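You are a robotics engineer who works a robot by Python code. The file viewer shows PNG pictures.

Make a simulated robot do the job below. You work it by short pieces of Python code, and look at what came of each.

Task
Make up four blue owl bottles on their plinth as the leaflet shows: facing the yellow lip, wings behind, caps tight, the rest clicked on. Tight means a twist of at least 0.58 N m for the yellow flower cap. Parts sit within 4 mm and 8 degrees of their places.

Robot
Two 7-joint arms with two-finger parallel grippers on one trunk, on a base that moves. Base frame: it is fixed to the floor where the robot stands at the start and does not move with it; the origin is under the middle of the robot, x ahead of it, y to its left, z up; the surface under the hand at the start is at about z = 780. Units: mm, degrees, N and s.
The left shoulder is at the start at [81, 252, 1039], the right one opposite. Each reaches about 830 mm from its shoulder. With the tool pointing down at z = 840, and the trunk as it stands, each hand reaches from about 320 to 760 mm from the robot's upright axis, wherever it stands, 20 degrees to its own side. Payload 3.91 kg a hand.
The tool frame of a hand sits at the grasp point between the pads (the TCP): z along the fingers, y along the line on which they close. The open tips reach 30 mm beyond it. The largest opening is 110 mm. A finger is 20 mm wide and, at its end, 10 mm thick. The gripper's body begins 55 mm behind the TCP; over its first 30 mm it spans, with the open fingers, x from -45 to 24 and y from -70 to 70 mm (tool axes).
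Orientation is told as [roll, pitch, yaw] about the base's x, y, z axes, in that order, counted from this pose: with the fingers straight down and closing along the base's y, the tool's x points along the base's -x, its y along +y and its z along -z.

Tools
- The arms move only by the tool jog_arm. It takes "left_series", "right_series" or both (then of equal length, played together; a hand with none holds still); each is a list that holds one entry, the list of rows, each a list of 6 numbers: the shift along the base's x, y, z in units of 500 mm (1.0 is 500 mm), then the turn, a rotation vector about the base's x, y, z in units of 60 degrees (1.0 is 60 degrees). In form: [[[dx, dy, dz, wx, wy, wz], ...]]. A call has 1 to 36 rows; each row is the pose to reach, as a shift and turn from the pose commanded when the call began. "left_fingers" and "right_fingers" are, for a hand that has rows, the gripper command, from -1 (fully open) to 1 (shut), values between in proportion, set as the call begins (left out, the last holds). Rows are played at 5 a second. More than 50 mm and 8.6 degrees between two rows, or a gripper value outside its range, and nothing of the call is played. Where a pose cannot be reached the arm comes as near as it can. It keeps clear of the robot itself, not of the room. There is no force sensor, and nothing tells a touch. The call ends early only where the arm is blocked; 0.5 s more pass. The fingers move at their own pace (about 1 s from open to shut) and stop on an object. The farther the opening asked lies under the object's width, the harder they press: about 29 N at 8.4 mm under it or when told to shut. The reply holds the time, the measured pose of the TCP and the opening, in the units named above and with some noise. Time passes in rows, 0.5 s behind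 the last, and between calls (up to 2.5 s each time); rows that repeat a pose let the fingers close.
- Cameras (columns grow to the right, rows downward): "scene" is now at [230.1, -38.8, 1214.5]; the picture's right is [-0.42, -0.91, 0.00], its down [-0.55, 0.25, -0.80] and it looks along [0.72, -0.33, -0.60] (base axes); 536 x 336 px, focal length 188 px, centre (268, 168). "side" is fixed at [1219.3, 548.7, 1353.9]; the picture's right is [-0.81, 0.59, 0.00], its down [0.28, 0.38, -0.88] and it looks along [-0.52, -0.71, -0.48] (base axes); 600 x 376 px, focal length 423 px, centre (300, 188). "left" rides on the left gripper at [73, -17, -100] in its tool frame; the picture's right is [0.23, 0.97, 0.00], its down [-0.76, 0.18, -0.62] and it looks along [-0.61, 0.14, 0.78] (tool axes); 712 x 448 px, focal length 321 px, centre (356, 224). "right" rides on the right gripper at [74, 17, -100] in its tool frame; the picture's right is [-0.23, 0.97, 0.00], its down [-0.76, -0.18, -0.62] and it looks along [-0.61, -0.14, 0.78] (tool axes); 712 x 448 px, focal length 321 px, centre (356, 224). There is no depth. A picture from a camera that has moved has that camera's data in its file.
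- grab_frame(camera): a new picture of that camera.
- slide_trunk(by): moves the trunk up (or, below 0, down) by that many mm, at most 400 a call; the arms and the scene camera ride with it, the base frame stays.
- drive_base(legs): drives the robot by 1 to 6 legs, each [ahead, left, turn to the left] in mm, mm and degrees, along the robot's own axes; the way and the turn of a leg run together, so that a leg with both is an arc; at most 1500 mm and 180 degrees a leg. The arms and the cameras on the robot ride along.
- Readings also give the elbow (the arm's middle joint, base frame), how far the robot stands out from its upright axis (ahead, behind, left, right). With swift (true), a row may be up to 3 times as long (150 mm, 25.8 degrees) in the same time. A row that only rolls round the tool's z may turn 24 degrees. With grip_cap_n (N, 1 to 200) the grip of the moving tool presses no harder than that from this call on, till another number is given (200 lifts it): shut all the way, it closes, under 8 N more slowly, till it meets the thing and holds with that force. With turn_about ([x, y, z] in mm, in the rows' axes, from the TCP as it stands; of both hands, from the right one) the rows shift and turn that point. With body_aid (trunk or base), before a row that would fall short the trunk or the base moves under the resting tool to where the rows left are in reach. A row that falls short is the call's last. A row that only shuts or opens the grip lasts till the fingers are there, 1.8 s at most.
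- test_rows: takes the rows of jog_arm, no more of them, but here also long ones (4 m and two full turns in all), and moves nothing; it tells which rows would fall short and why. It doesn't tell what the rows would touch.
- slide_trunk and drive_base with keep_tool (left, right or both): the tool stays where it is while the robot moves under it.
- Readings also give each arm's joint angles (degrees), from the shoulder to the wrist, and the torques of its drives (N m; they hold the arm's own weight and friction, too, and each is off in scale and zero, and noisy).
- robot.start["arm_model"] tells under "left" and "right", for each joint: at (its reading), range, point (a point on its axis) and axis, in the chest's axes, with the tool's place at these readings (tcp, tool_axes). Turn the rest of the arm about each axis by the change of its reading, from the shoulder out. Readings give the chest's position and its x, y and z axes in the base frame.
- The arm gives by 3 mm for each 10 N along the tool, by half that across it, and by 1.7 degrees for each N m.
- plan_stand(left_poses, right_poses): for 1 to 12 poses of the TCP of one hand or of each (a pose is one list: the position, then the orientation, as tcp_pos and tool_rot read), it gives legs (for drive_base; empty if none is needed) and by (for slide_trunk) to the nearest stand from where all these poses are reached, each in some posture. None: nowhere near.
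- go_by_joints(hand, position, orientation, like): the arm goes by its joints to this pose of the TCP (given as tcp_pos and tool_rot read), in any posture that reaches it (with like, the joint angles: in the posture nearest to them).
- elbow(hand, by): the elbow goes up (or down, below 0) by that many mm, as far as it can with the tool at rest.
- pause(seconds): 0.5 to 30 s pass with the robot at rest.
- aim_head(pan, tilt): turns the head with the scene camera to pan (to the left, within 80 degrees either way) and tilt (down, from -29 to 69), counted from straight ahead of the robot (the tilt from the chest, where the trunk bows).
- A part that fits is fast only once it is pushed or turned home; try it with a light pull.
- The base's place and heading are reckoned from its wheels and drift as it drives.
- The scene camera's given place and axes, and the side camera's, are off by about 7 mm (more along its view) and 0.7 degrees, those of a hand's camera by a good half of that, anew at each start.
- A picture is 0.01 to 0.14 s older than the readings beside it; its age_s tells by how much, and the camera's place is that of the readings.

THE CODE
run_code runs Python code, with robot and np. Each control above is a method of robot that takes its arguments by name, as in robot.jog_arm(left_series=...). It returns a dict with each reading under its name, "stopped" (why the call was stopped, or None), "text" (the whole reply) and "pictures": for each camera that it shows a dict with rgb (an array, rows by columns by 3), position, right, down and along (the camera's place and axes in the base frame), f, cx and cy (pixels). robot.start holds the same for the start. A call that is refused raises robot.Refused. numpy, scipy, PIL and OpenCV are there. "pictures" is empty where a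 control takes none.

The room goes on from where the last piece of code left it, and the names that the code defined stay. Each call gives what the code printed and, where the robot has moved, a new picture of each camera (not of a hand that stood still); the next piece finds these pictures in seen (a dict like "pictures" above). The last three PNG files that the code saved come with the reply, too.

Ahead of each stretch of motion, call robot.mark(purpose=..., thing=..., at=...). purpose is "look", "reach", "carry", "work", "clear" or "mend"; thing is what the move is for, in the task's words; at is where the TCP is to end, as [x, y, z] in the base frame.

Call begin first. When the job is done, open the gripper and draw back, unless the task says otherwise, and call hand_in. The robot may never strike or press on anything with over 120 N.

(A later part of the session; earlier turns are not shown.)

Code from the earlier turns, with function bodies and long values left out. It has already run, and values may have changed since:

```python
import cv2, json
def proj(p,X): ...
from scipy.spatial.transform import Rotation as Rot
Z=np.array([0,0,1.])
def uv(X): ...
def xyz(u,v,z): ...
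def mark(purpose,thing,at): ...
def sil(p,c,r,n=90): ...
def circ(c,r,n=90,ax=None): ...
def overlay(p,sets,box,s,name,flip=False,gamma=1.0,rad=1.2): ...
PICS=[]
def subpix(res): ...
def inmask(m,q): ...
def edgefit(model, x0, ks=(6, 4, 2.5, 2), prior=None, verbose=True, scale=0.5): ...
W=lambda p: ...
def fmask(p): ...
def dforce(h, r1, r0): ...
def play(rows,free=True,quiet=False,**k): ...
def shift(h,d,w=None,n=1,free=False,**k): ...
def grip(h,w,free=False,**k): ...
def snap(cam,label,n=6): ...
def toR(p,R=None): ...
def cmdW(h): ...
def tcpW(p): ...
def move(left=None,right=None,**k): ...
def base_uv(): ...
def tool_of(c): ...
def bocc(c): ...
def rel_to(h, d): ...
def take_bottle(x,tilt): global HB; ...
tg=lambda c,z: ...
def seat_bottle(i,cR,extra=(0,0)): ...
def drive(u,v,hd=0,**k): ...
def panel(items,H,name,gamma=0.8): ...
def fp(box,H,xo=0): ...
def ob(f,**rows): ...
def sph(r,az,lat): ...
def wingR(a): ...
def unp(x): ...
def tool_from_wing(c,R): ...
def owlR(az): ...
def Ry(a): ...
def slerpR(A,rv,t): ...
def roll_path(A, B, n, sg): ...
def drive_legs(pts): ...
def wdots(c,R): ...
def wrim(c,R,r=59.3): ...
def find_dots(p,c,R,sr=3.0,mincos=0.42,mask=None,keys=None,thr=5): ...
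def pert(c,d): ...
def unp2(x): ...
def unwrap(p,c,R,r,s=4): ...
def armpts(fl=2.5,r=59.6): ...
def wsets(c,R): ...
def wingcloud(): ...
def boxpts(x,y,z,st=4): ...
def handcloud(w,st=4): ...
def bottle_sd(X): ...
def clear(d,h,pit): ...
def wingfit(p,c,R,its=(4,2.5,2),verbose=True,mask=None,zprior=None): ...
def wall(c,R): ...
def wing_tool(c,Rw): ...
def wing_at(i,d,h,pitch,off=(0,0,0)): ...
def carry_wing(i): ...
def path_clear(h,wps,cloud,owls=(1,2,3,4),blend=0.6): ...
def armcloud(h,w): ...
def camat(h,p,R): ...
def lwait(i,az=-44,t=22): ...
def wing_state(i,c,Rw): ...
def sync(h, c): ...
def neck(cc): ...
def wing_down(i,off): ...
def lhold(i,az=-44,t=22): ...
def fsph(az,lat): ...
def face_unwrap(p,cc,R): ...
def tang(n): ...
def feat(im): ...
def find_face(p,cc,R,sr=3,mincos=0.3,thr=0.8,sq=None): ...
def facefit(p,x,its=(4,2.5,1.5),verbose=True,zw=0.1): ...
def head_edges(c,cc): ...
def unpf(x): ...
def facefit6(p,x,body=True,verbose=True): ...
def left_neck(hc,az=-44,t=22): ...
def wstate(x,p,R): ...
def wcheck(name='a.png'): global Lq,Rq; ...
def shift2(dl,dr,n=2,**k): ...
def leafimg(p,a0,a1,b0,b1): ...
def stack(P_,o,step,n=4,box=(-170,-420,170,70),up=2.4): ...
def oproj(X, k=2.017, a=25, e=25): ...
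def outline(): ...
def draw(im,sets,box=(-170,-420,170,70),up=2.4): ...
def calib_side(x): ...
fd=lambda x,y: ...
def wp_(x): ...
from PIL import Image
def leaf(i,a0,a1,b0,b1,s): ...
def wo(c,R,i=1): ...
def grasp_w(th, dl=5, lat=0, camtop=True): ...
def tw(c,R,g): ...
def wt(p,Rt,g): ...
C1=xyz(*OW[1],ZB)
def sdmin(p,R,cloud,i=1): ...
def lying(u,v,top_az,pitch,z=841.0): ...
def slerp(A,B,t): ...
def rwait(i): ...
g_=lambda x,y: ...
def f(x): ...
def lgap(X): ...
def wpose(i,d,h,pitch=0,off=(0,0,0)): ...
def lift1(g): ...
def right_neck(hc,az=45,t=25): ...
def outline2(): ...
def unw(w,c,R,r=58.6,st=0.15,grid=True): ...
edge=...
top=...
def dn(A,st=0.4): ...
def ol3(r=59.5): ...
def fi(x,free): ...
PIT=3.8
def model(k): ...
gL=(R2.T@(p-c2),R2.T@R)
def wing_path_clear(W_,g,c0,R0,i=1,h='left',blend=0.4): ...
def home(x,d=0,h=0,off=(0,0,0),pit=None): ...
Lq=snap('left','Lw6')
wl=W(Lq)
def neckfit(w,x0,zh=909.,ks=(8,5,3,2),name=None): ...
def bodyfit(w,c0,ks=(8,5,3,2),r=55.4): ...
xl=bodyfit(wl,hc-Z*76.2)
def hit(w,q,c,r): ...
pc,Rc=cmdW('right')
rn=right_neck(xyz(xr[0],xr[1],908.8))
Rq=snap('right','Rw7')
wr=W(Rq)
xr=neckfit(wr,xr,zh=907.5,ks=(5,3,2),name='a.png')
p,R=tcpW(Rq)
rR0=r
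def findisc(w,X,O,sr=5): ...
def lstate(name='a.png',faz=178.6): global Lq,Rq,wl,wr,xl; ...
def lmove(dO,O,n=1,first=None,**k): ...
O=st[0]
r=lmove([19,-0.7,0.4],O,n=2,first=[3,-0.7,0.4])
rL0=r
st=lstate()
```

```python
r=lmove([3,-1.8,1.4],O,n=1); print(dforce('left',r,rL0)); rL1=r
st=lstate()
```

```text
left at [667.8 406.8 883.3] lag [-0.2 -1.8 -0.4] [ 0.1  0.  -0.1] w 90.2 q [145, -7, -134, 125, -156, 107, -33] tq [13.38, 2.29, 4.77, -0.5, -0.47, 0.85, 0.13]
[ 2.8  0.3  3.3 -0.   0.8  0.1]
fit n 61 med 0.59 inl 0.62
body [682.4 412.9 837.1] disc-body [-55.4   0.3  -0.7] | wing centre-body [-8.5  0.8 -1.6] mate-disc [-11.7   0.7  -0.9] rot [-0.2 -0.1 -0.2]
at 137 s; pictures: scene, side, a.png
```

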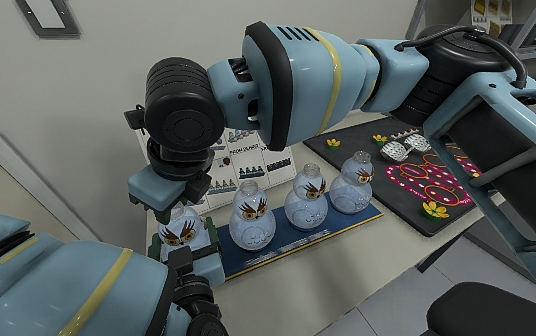

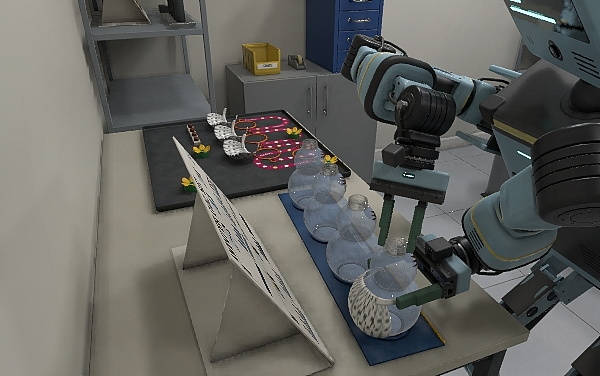

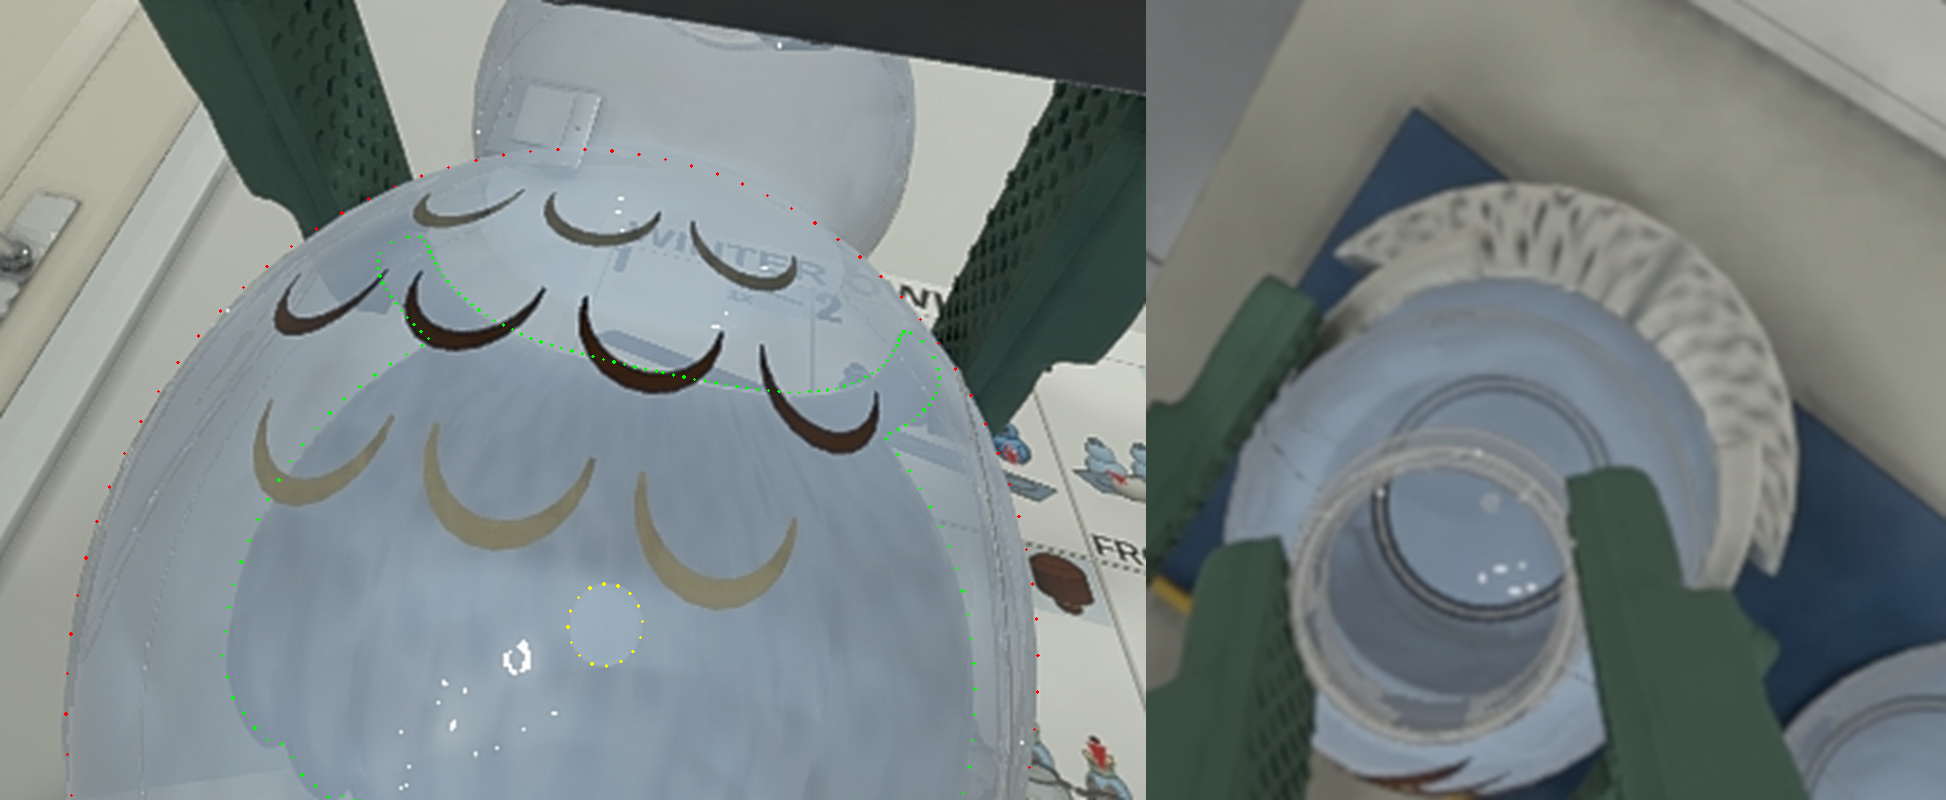

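```python
def lm(dO,n=1,**k):
    d=toR(O@np.array(dO,float)+C1)-toR(C1); return shift('left',d,n=n,free=False,**k)
r=lm([7,-0.6,0.6],n=2); print(dforce('left',r,rL0),dforce('right',r,rL1)); rL2=r
st=lstate()
```

```text
left at [661.4 409.7 885.2] lag [0.5 1.  1. ] [-0.1  0.1  0.2] w 90.2 q [145, -7, -134, 127, -155, 108, -33] tq [12.58, 1.99, 4.31, -0.71, -0.22, 1.06, 0.0]
[ 2.2 -0.5  0.9  0.2  0.3  0.5] [-0.8  0.7  0.1 -0.1 -0.2 -0.1]
fit n 51 med 0.48 inl 0.65
body [682.6 412.9 836.2] disc-body [-55.4  -0.9  -0. ] | wing centre-body [-1.8 -1.5  1.1] mate-disc [-5.  -0.6  1. ] rot [ 0.  -0.1  0. ]
at 138 s; pictures: scene, left, side, a.png
```

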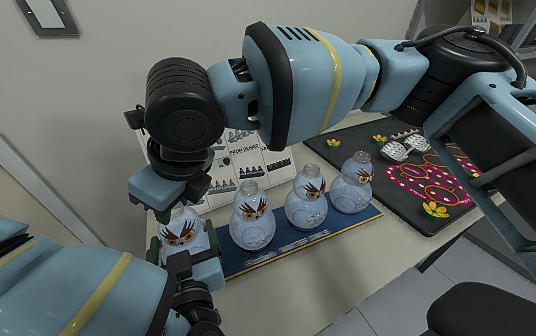

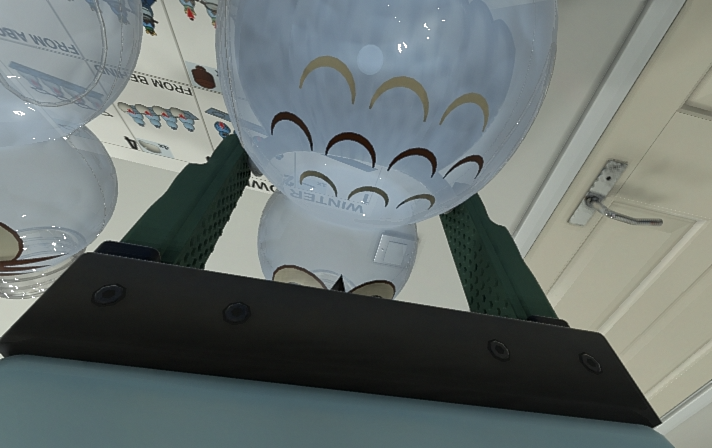

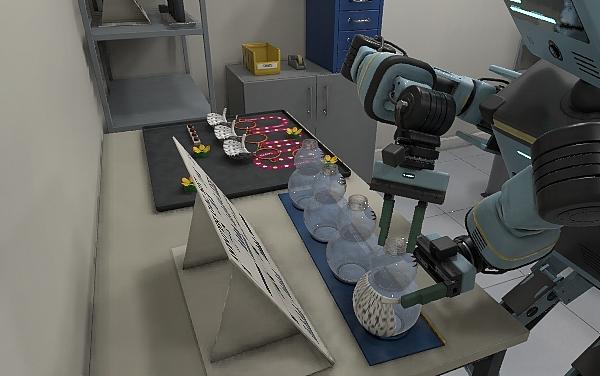

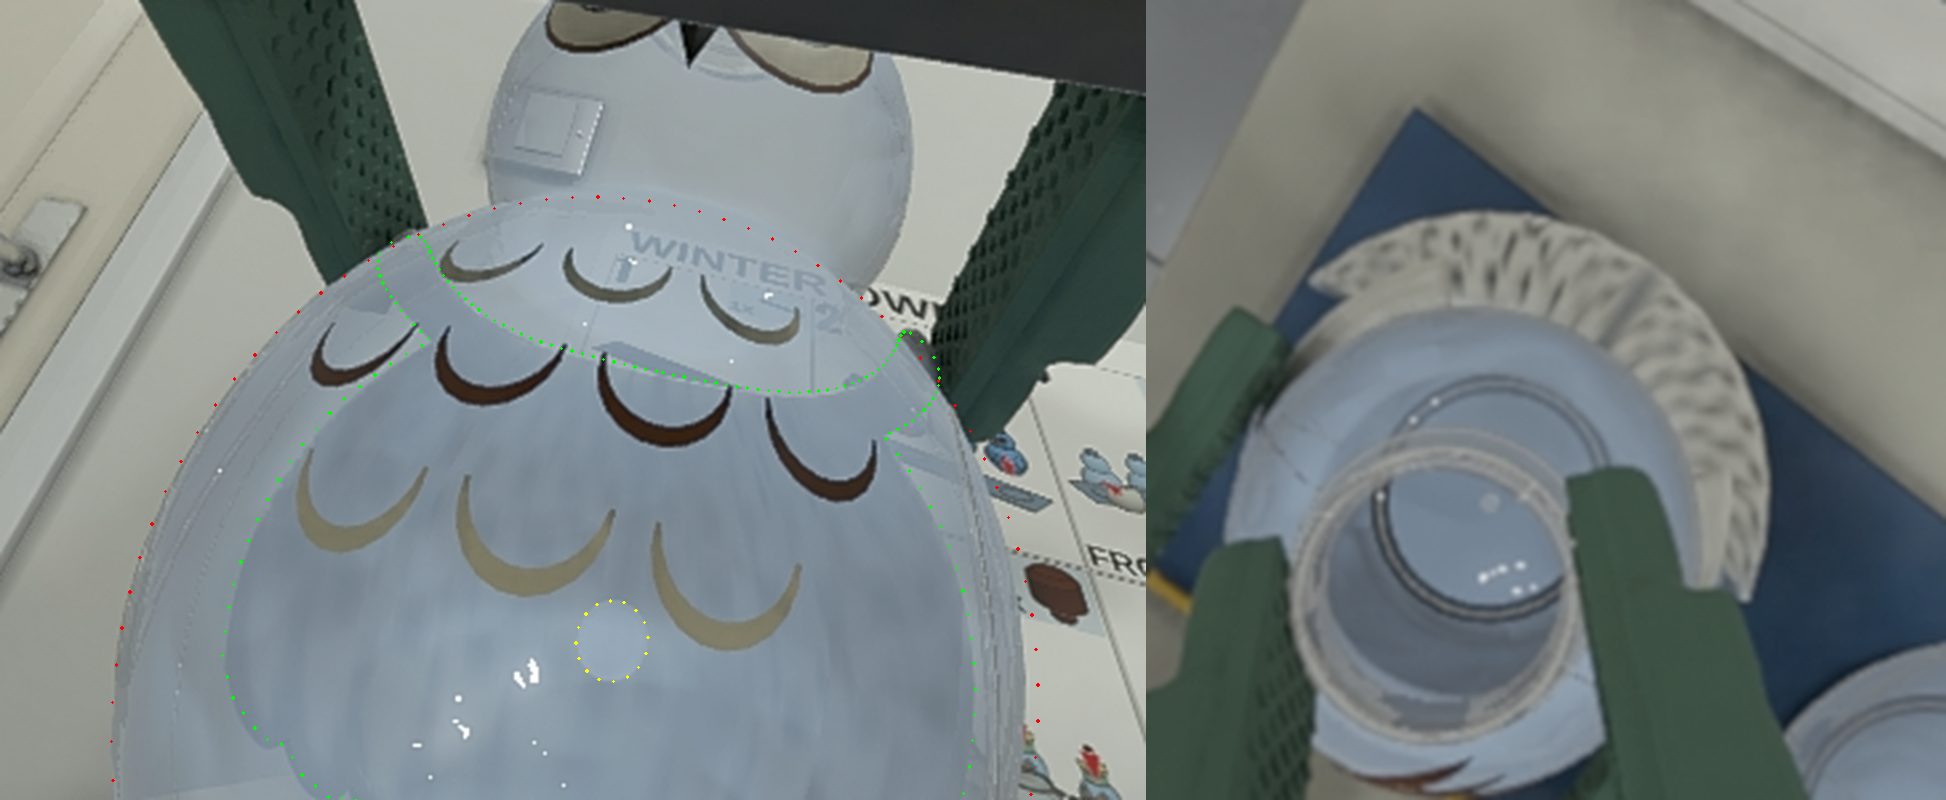

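```python
def bodyfit(w,c0,ks=(12,8,5,3,2),r=55.4):
    mk=cv2.erode(fmask({k:v for k,v in w.items() if k!='hide'}),np.ones((5,5),np.uint8))
    def md(x):
        c=xyz(*x); B=sil(w,c,r,180); return [(w,B,inmask(mk,proj(w,B))&(B[:,2]>c[2]-35),dict(chan=(-1,0,1.0),sign=-1,minG=0.8))]
    return edgefit(md,uv(c0),ks=ks)
print(bodyfit(wl,xyz(*xl)))
r=lm([5,0,-0.3],n=2); print(dforce('left',r,rL2),dforce('right',r,rL2)); rL3=r
st=lstate()
```

```text
fit n 66 med 0.5 inl 0.58
[684.3 413.7 836.5]
  left at [659.3 407.5 884.6] lag [ 3.3 -1.3  0.8] [-0.1  0.2  0.2] w 90.2 q [145, -7, -134, 127, -155, 109, -33] tq [13.66, 1.11, 5.1, 0.47, -0.56, 1.69, 0.0]
[-5.4  1.2  3.9 -0.  -0.1 -0.2] [ 3.6  0.1 -1.3  0.   0.2 -0. ]
fit n 67 med 0.66 inl 0.51
body [684.4 412.1 837.3] disc-body [-55.4  -0.1  -1.1] | wing centre-body [ 2.2 -0.1 -0.6] mate-disc [-1.  -0.   0.3] rot [-0.  -0.2  0. ]
at 138 s; pictures: scene, side, a.png
```

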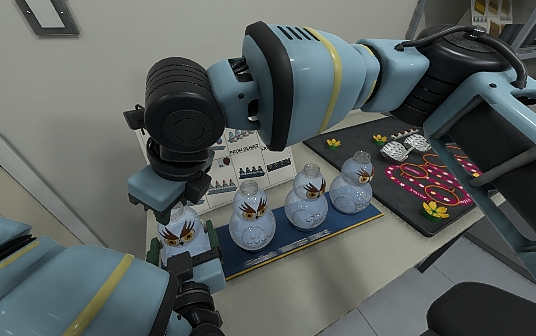

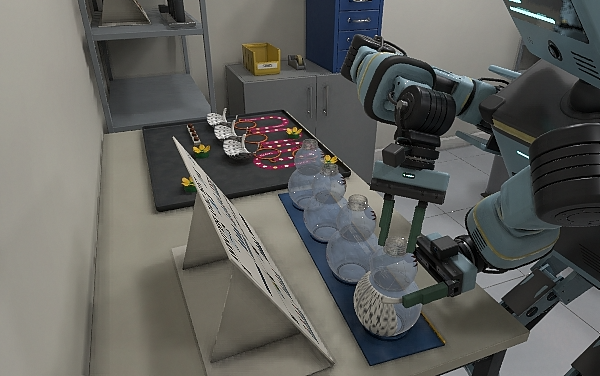

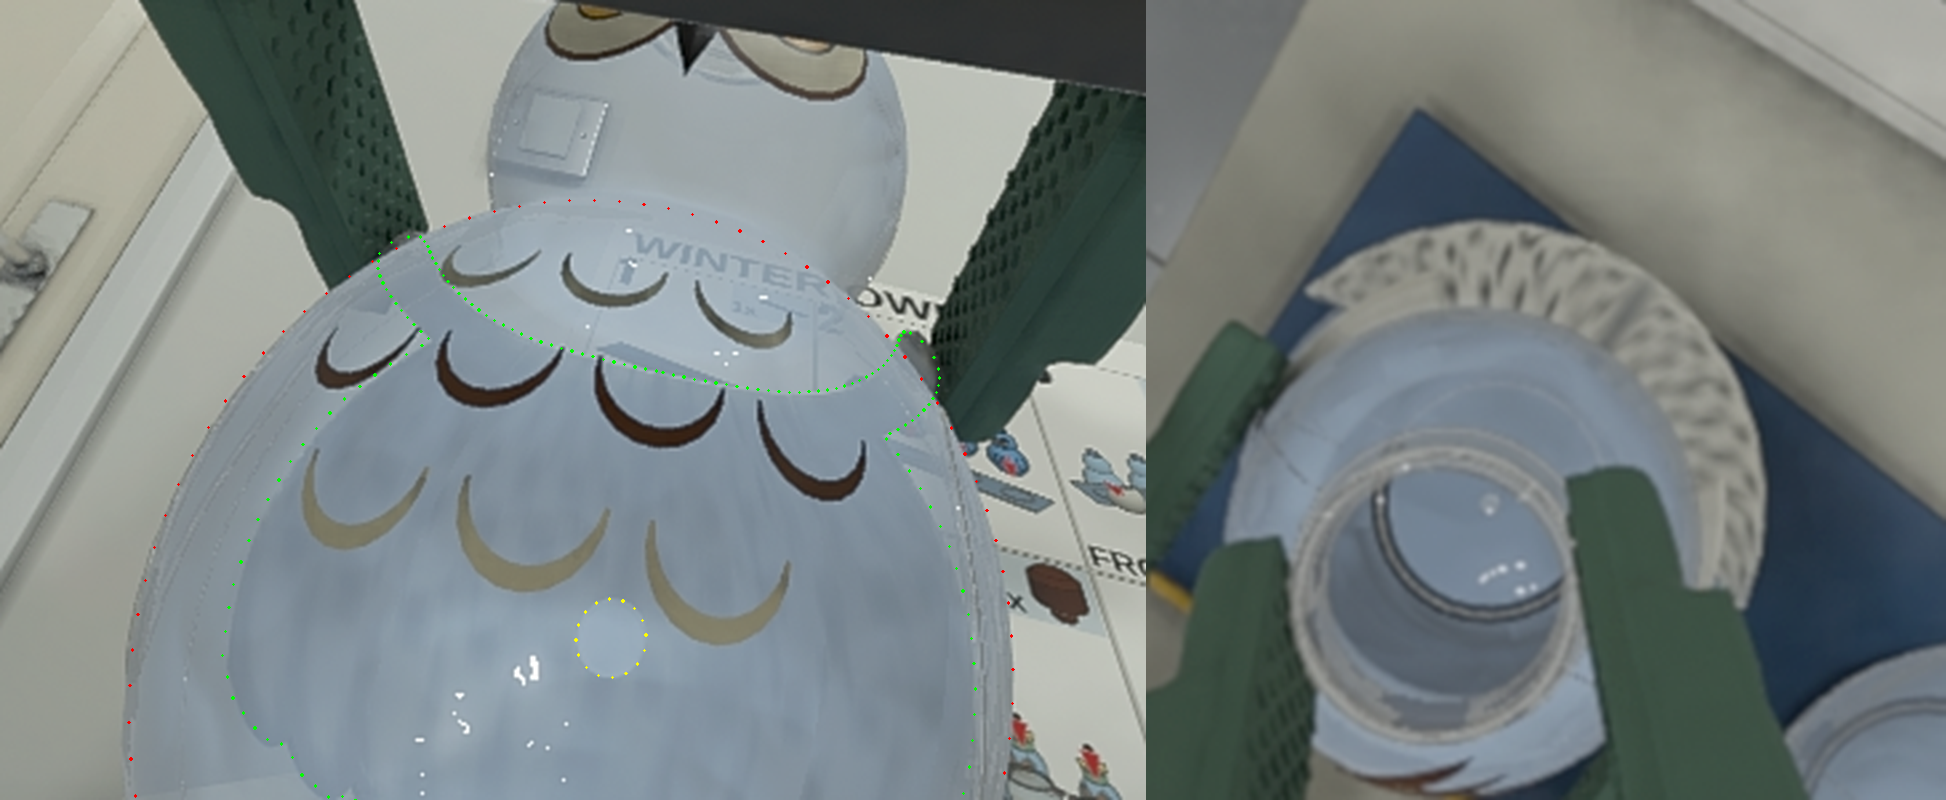

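```python
def inhand(pic,g,name=None,ks=(4,2.5,1.5),x0=(0,0,0)):
    w=W(pic); p,R=tcpW(pic); c,Rw_=wt(p,R,g); piv=np.array([-2,0,38.5]); mk=fmask(dict(w,w=110))
    n=len(dn(edge)); segs=[]
    for sg in (1,-1):
        E=dn(edge,1.0); T=dn(top,1.0); segs+= [sph(59.2,sg*E[:,0],E[:,1]),sph(59.0,sg*T[:,0],T[:,1])]
    def pose(x):
        Rr=Ry(x[0]); return c+Rw_@(piv-Rr@piv+np.array([x[1],0,x[2]])),Rw_@Rr
    def md(x):
        cc,RR=pose(x); out=[]
        for S_ in segs:
            X=cc+S_@RR.T; keep=np.ones(len(X),bool); keep[[0,-1]]=False; out.append((w,X,keep,dict(minG=0.7)))
        return out
    x=edgefit(md,x0,ks=ks,prior=lambda x:np.array([x[1],x[2]])*0.5); cc,RR=pose(x)
    if name:
        a=np.asarray(w['rgb'],np.float32); g_=a.mean(2); d=(cv2.GaussianBlur(g_,(0,0),0.7)-cv2.GaussianBlur(g_,(0,0),8))*9+128
        w2=dict(w,rgb=np.repeat(d.clip(0,255).astype(np.uint8)[...,None],3,2))
        overlay(w2,[cc+ol3(59.2)[::10]@RR.T],(220,0,540,230),4.5,name,True)
    return x,cc,RR
for k in (-8,-6,-4,-2):
    print(PICS[k]['cam'],inhand(PICS[k],gL,'a.png' if k==-4 else 'b.png' if k==-2 else None)[0])
```

```text
fit n 413 med 0.49 inl 0.66
left [-1.1 -1.   0.3]
fit n 409 med 0.49 inl 0.64
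left [-1.1 -1.1  0.3]
fit n 417 med 0.42 inl 0.69
left [-1.3 -1.   0.3]
fit n 423 med 0.42 inl 0.66
left [-0.2 -0.9  0.1]
at 138 s; pictures: a.png, b.png
```

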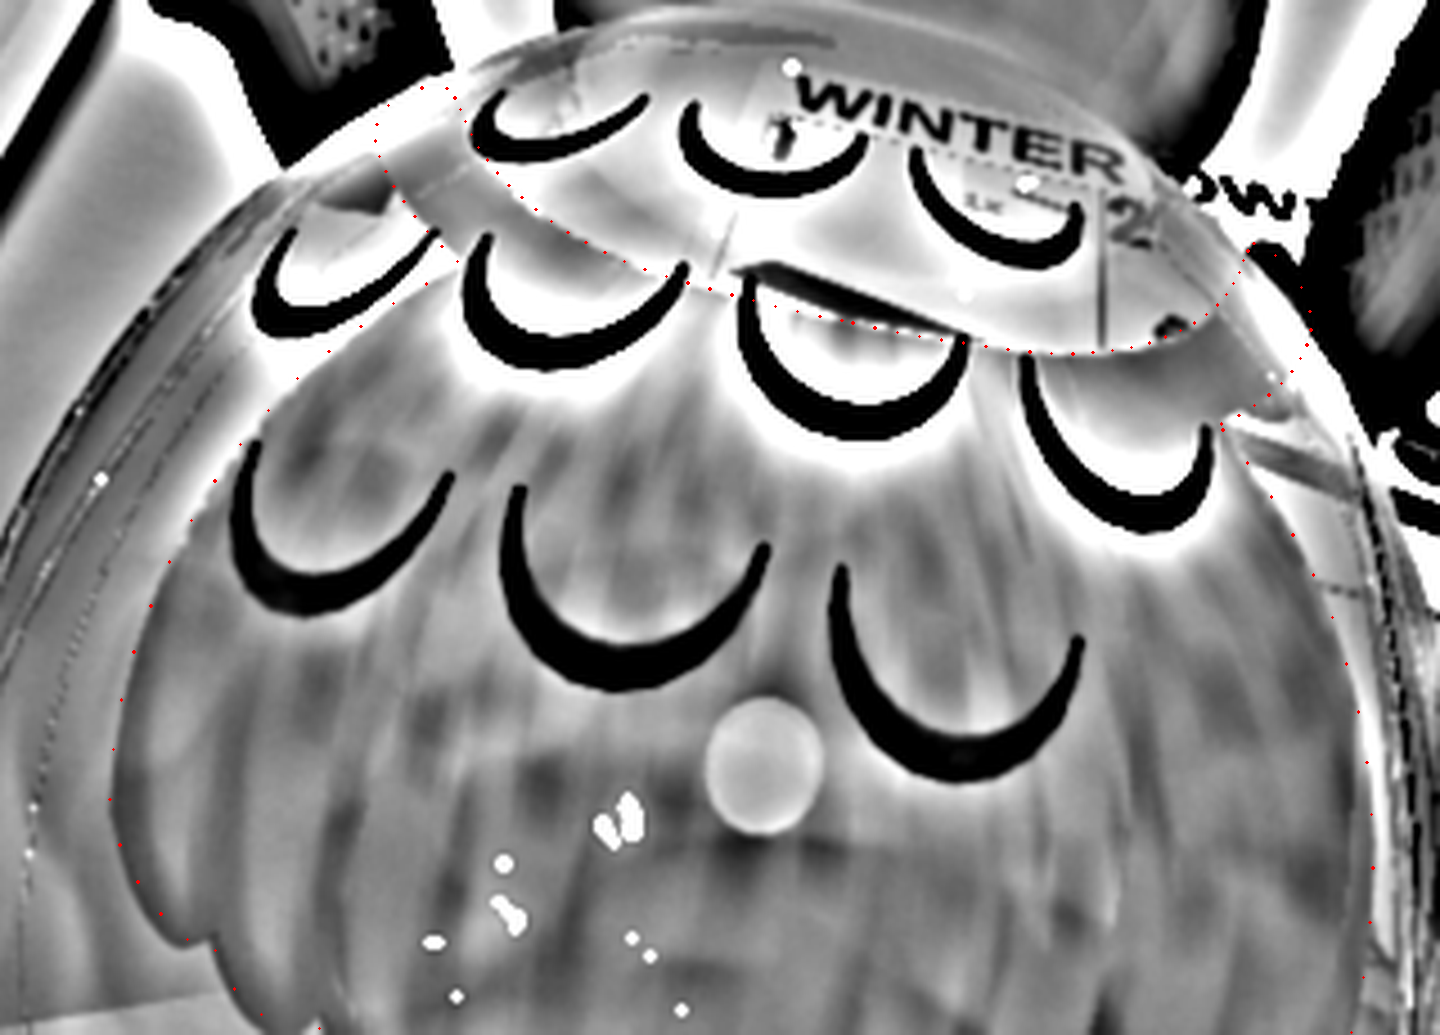

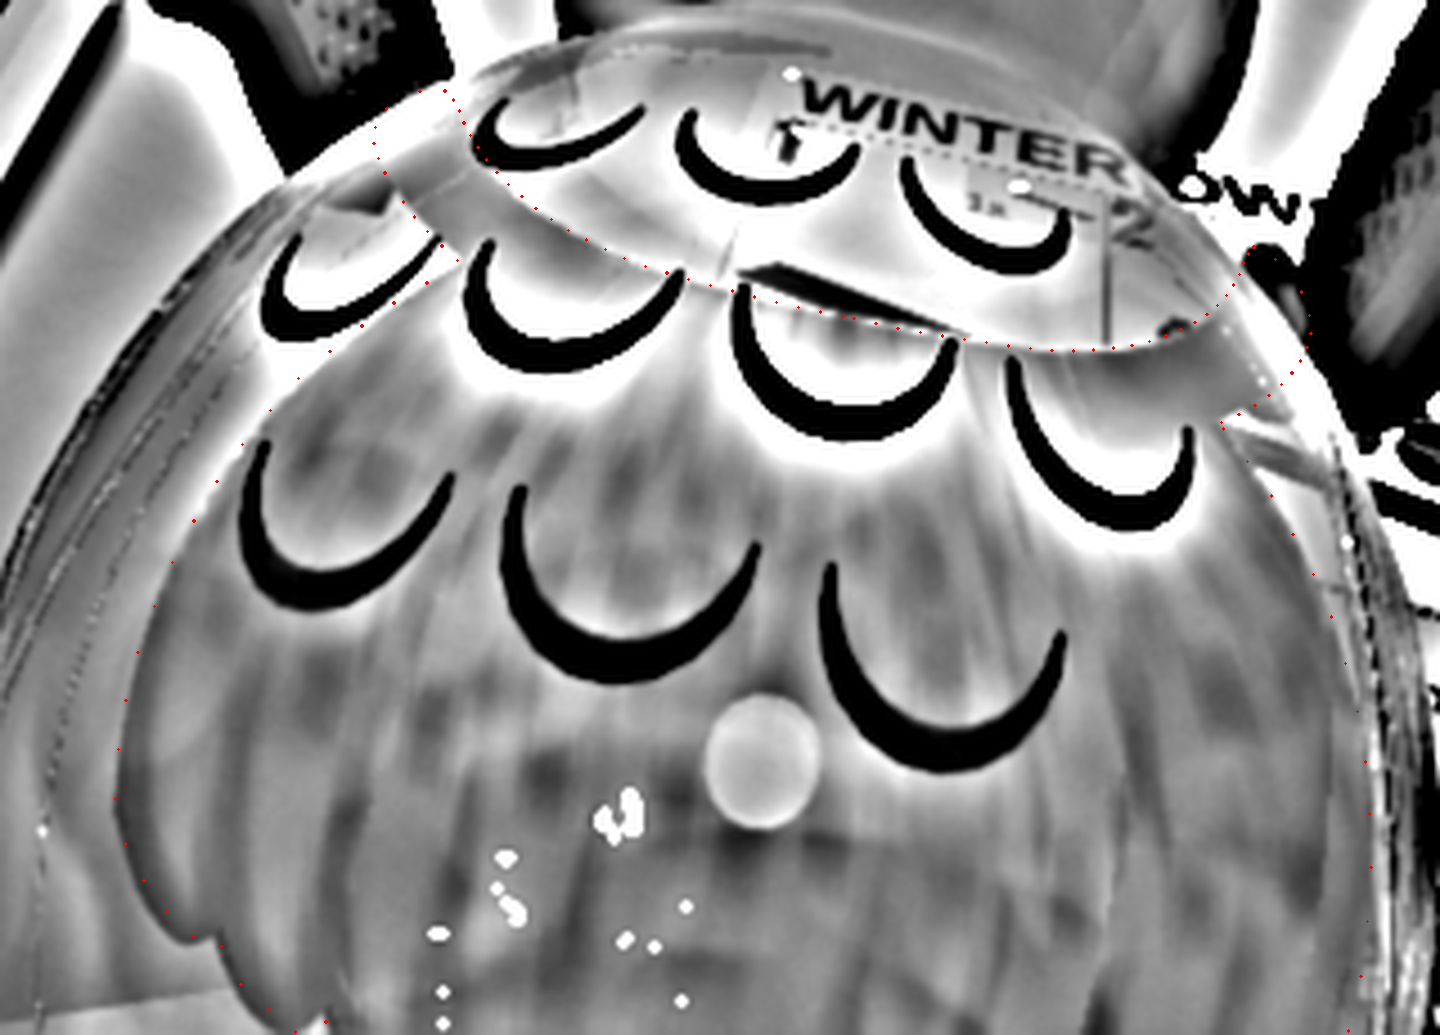

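```python
r=lm([5,0,0.5],n=2); print(dforce('left',r,rL2),dforce('right',r,rL2)); rL4=r
st=lstate(); print(inhand(Lq,gL,'b.png')[0])
```

```text
left at [656.9 408.6 883.8] lag [ 6.  -0.3 -0.5] [-0.1  0.1  0.4] w 90.2 q [147, -9, -135, 127, -152, 108, -29] tq [12.85, -0.77, 6.48, 3.29, -0.64, 1.41, 0.05]
[-14.6   2.    5.8  -0.1   0.2  -0.5] [ 6.7  0.5 -1.4 -0.1 -0.3 -0.3]
fit n 68 med 0.41 inl 0.68
body [682.5 413.6 836.2] disc-body [-55.4  -0.5  -0.1] | wing centre-body [ 2.6  0.3 -0.3] mate-disc [-0.6  0.5 -0.3] rot [ 0.  -0.1  0.3]
fit n 421 med 0.43 inl 0.68
[-0.4 -1.1  0.2]
at 139 s; pictures: scene, side, a.png, b.png
```

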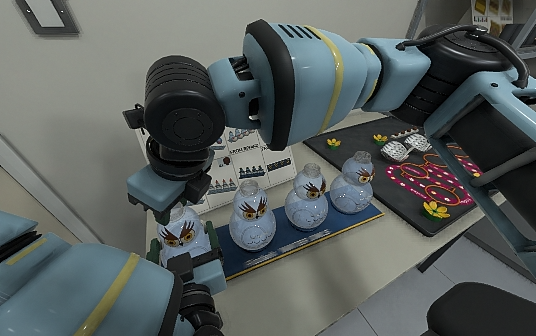

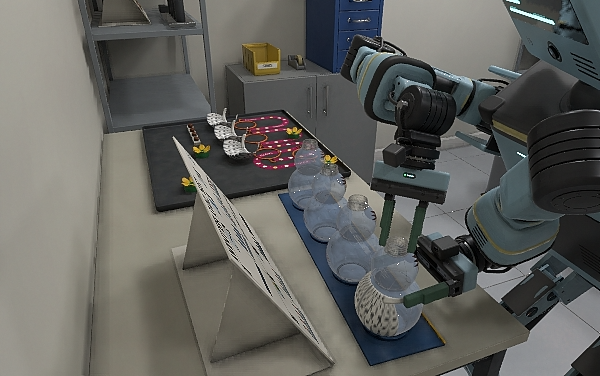

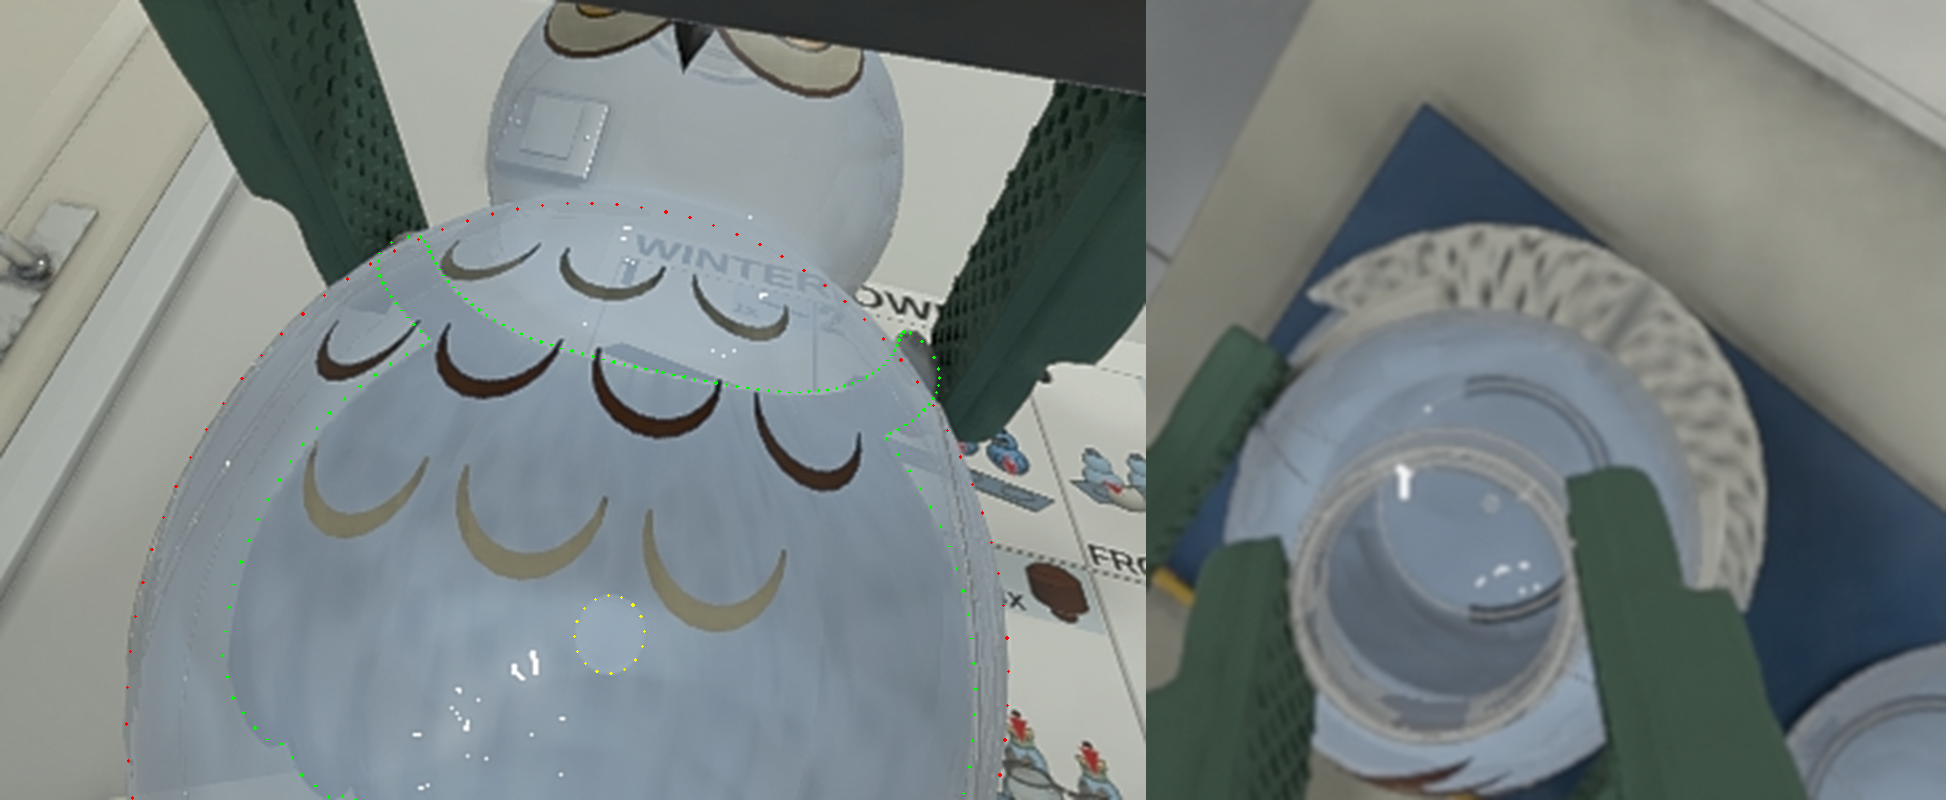

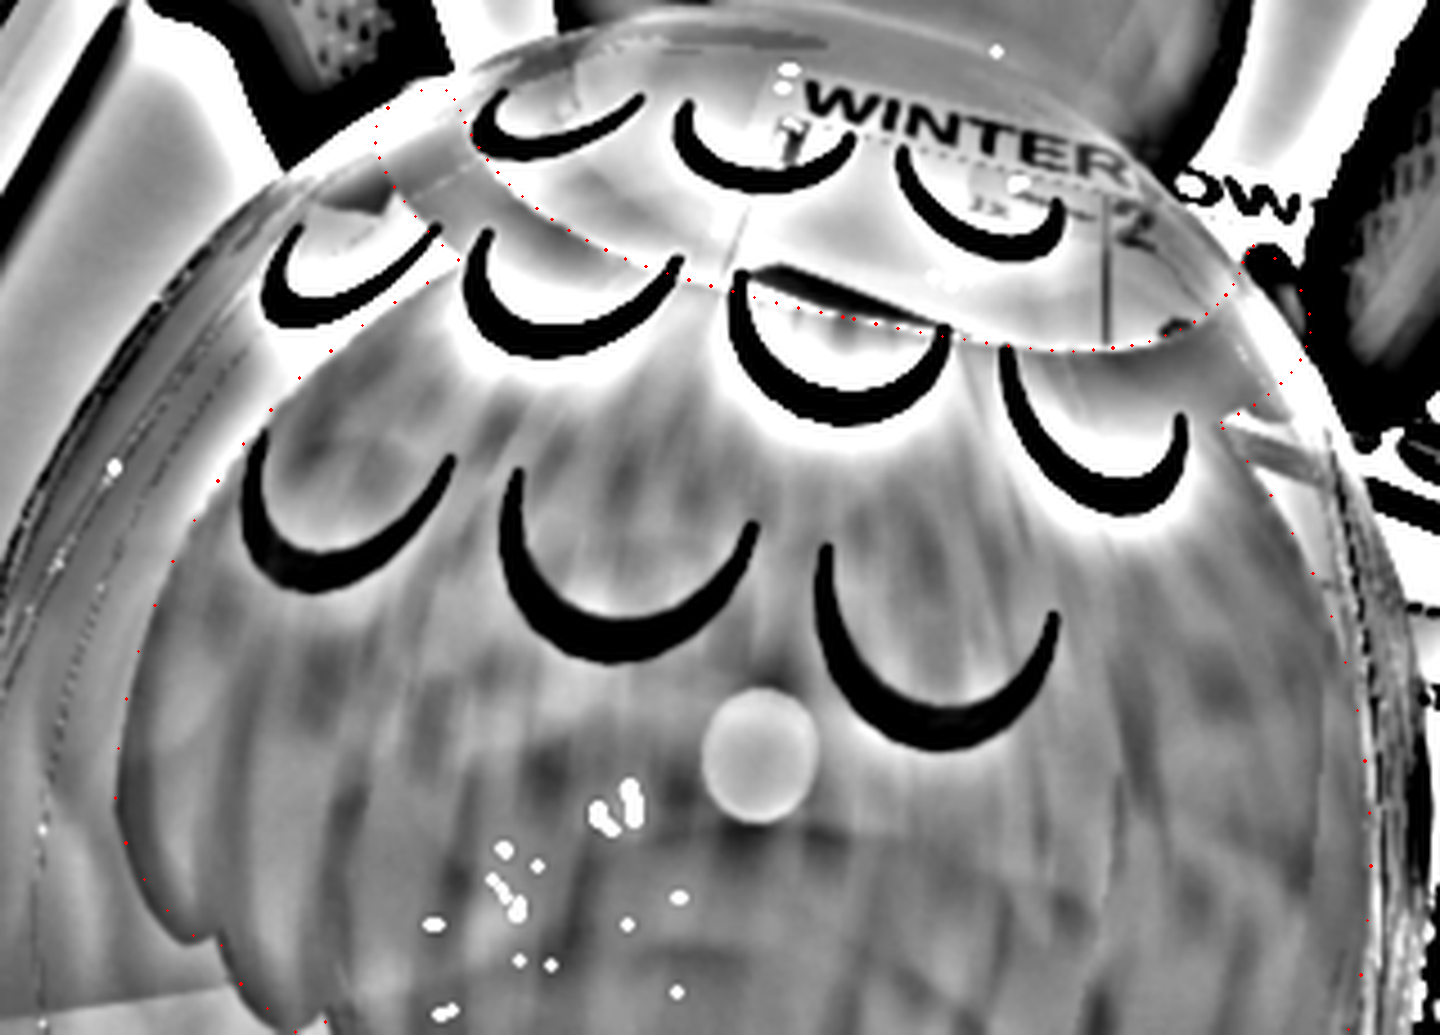

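```python
r=lm([3,0,0.2],n=1); print(dforce('left',r,rL2),dforce('right',r,rL2)); rL5=r
st=lstate('c.png'); print(inhand(Lq,gL)[0])
r=lm([-13.5,0,-0.7],n=3); print(dforce('left',r,rL2),dforce('right',r,rL2)); rL6=r
st=lstate(); print(inhand(Lq,gL,'b.png')[0])
```

```text
left at [654.3 408.3 883.7] lag [ 6.4 -0.6 -0.8] [-0.1  0.2  0.5] w 90.2 q [147, -10, -135, 128, -151, 108, -29] tq [12.91, -0.02, 7.12, 4.07, -0.78, 1.65, 0.02]
[-16.8   3.7   9.   -0.1   0.5  -0.8] [11.9  3.1 -1.9 -0.8 -0.2 -0.4]
fit n 67 med 0.64 inl 0.55
body [679.5 413.4 836.2] disc-body [-55.4  -0.4  -0.9] | wing centre-body [ 2.3  0.2 -0.4] mate-disc [-0.9  0.3  0.2] rot [-0.  -0.2  0.3]
fit n 417 med 0.47 inl 0.65
[-0.6 -1.2  0. ]
  left at [662.9 409.5 884.5] lag [1.5 0.8 0.6] [-0.1  0.   0.4] w 90.2 q [148, -9, -135, 127, -152, 106, -30] tq [13.16, 2.4, 4.22, -0.87, -0.36, 0.88, 0.0]
[ 1.8  0.7  1.1 -0.   0.3 -0.3] [ 0.1 -2.1  0.  -0.1 -0.4 -0.2]
fit n 67 med 0.94 inl 0.37
body [682.4 412.  837.8] disc-body [-55.4  -1.7  -1.9] | wing centre-body [-3.5 -2.5 -1.2] mate-disc [-6.7 -1.   0.6] rot [-0.1 -0.1  0.3]
fit n 421 med 0.45 inl 0.67
[-0.4 -1.2  0.2]
at 141 s; pictures: scene, left, side, c.png, a.png, b.png
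```

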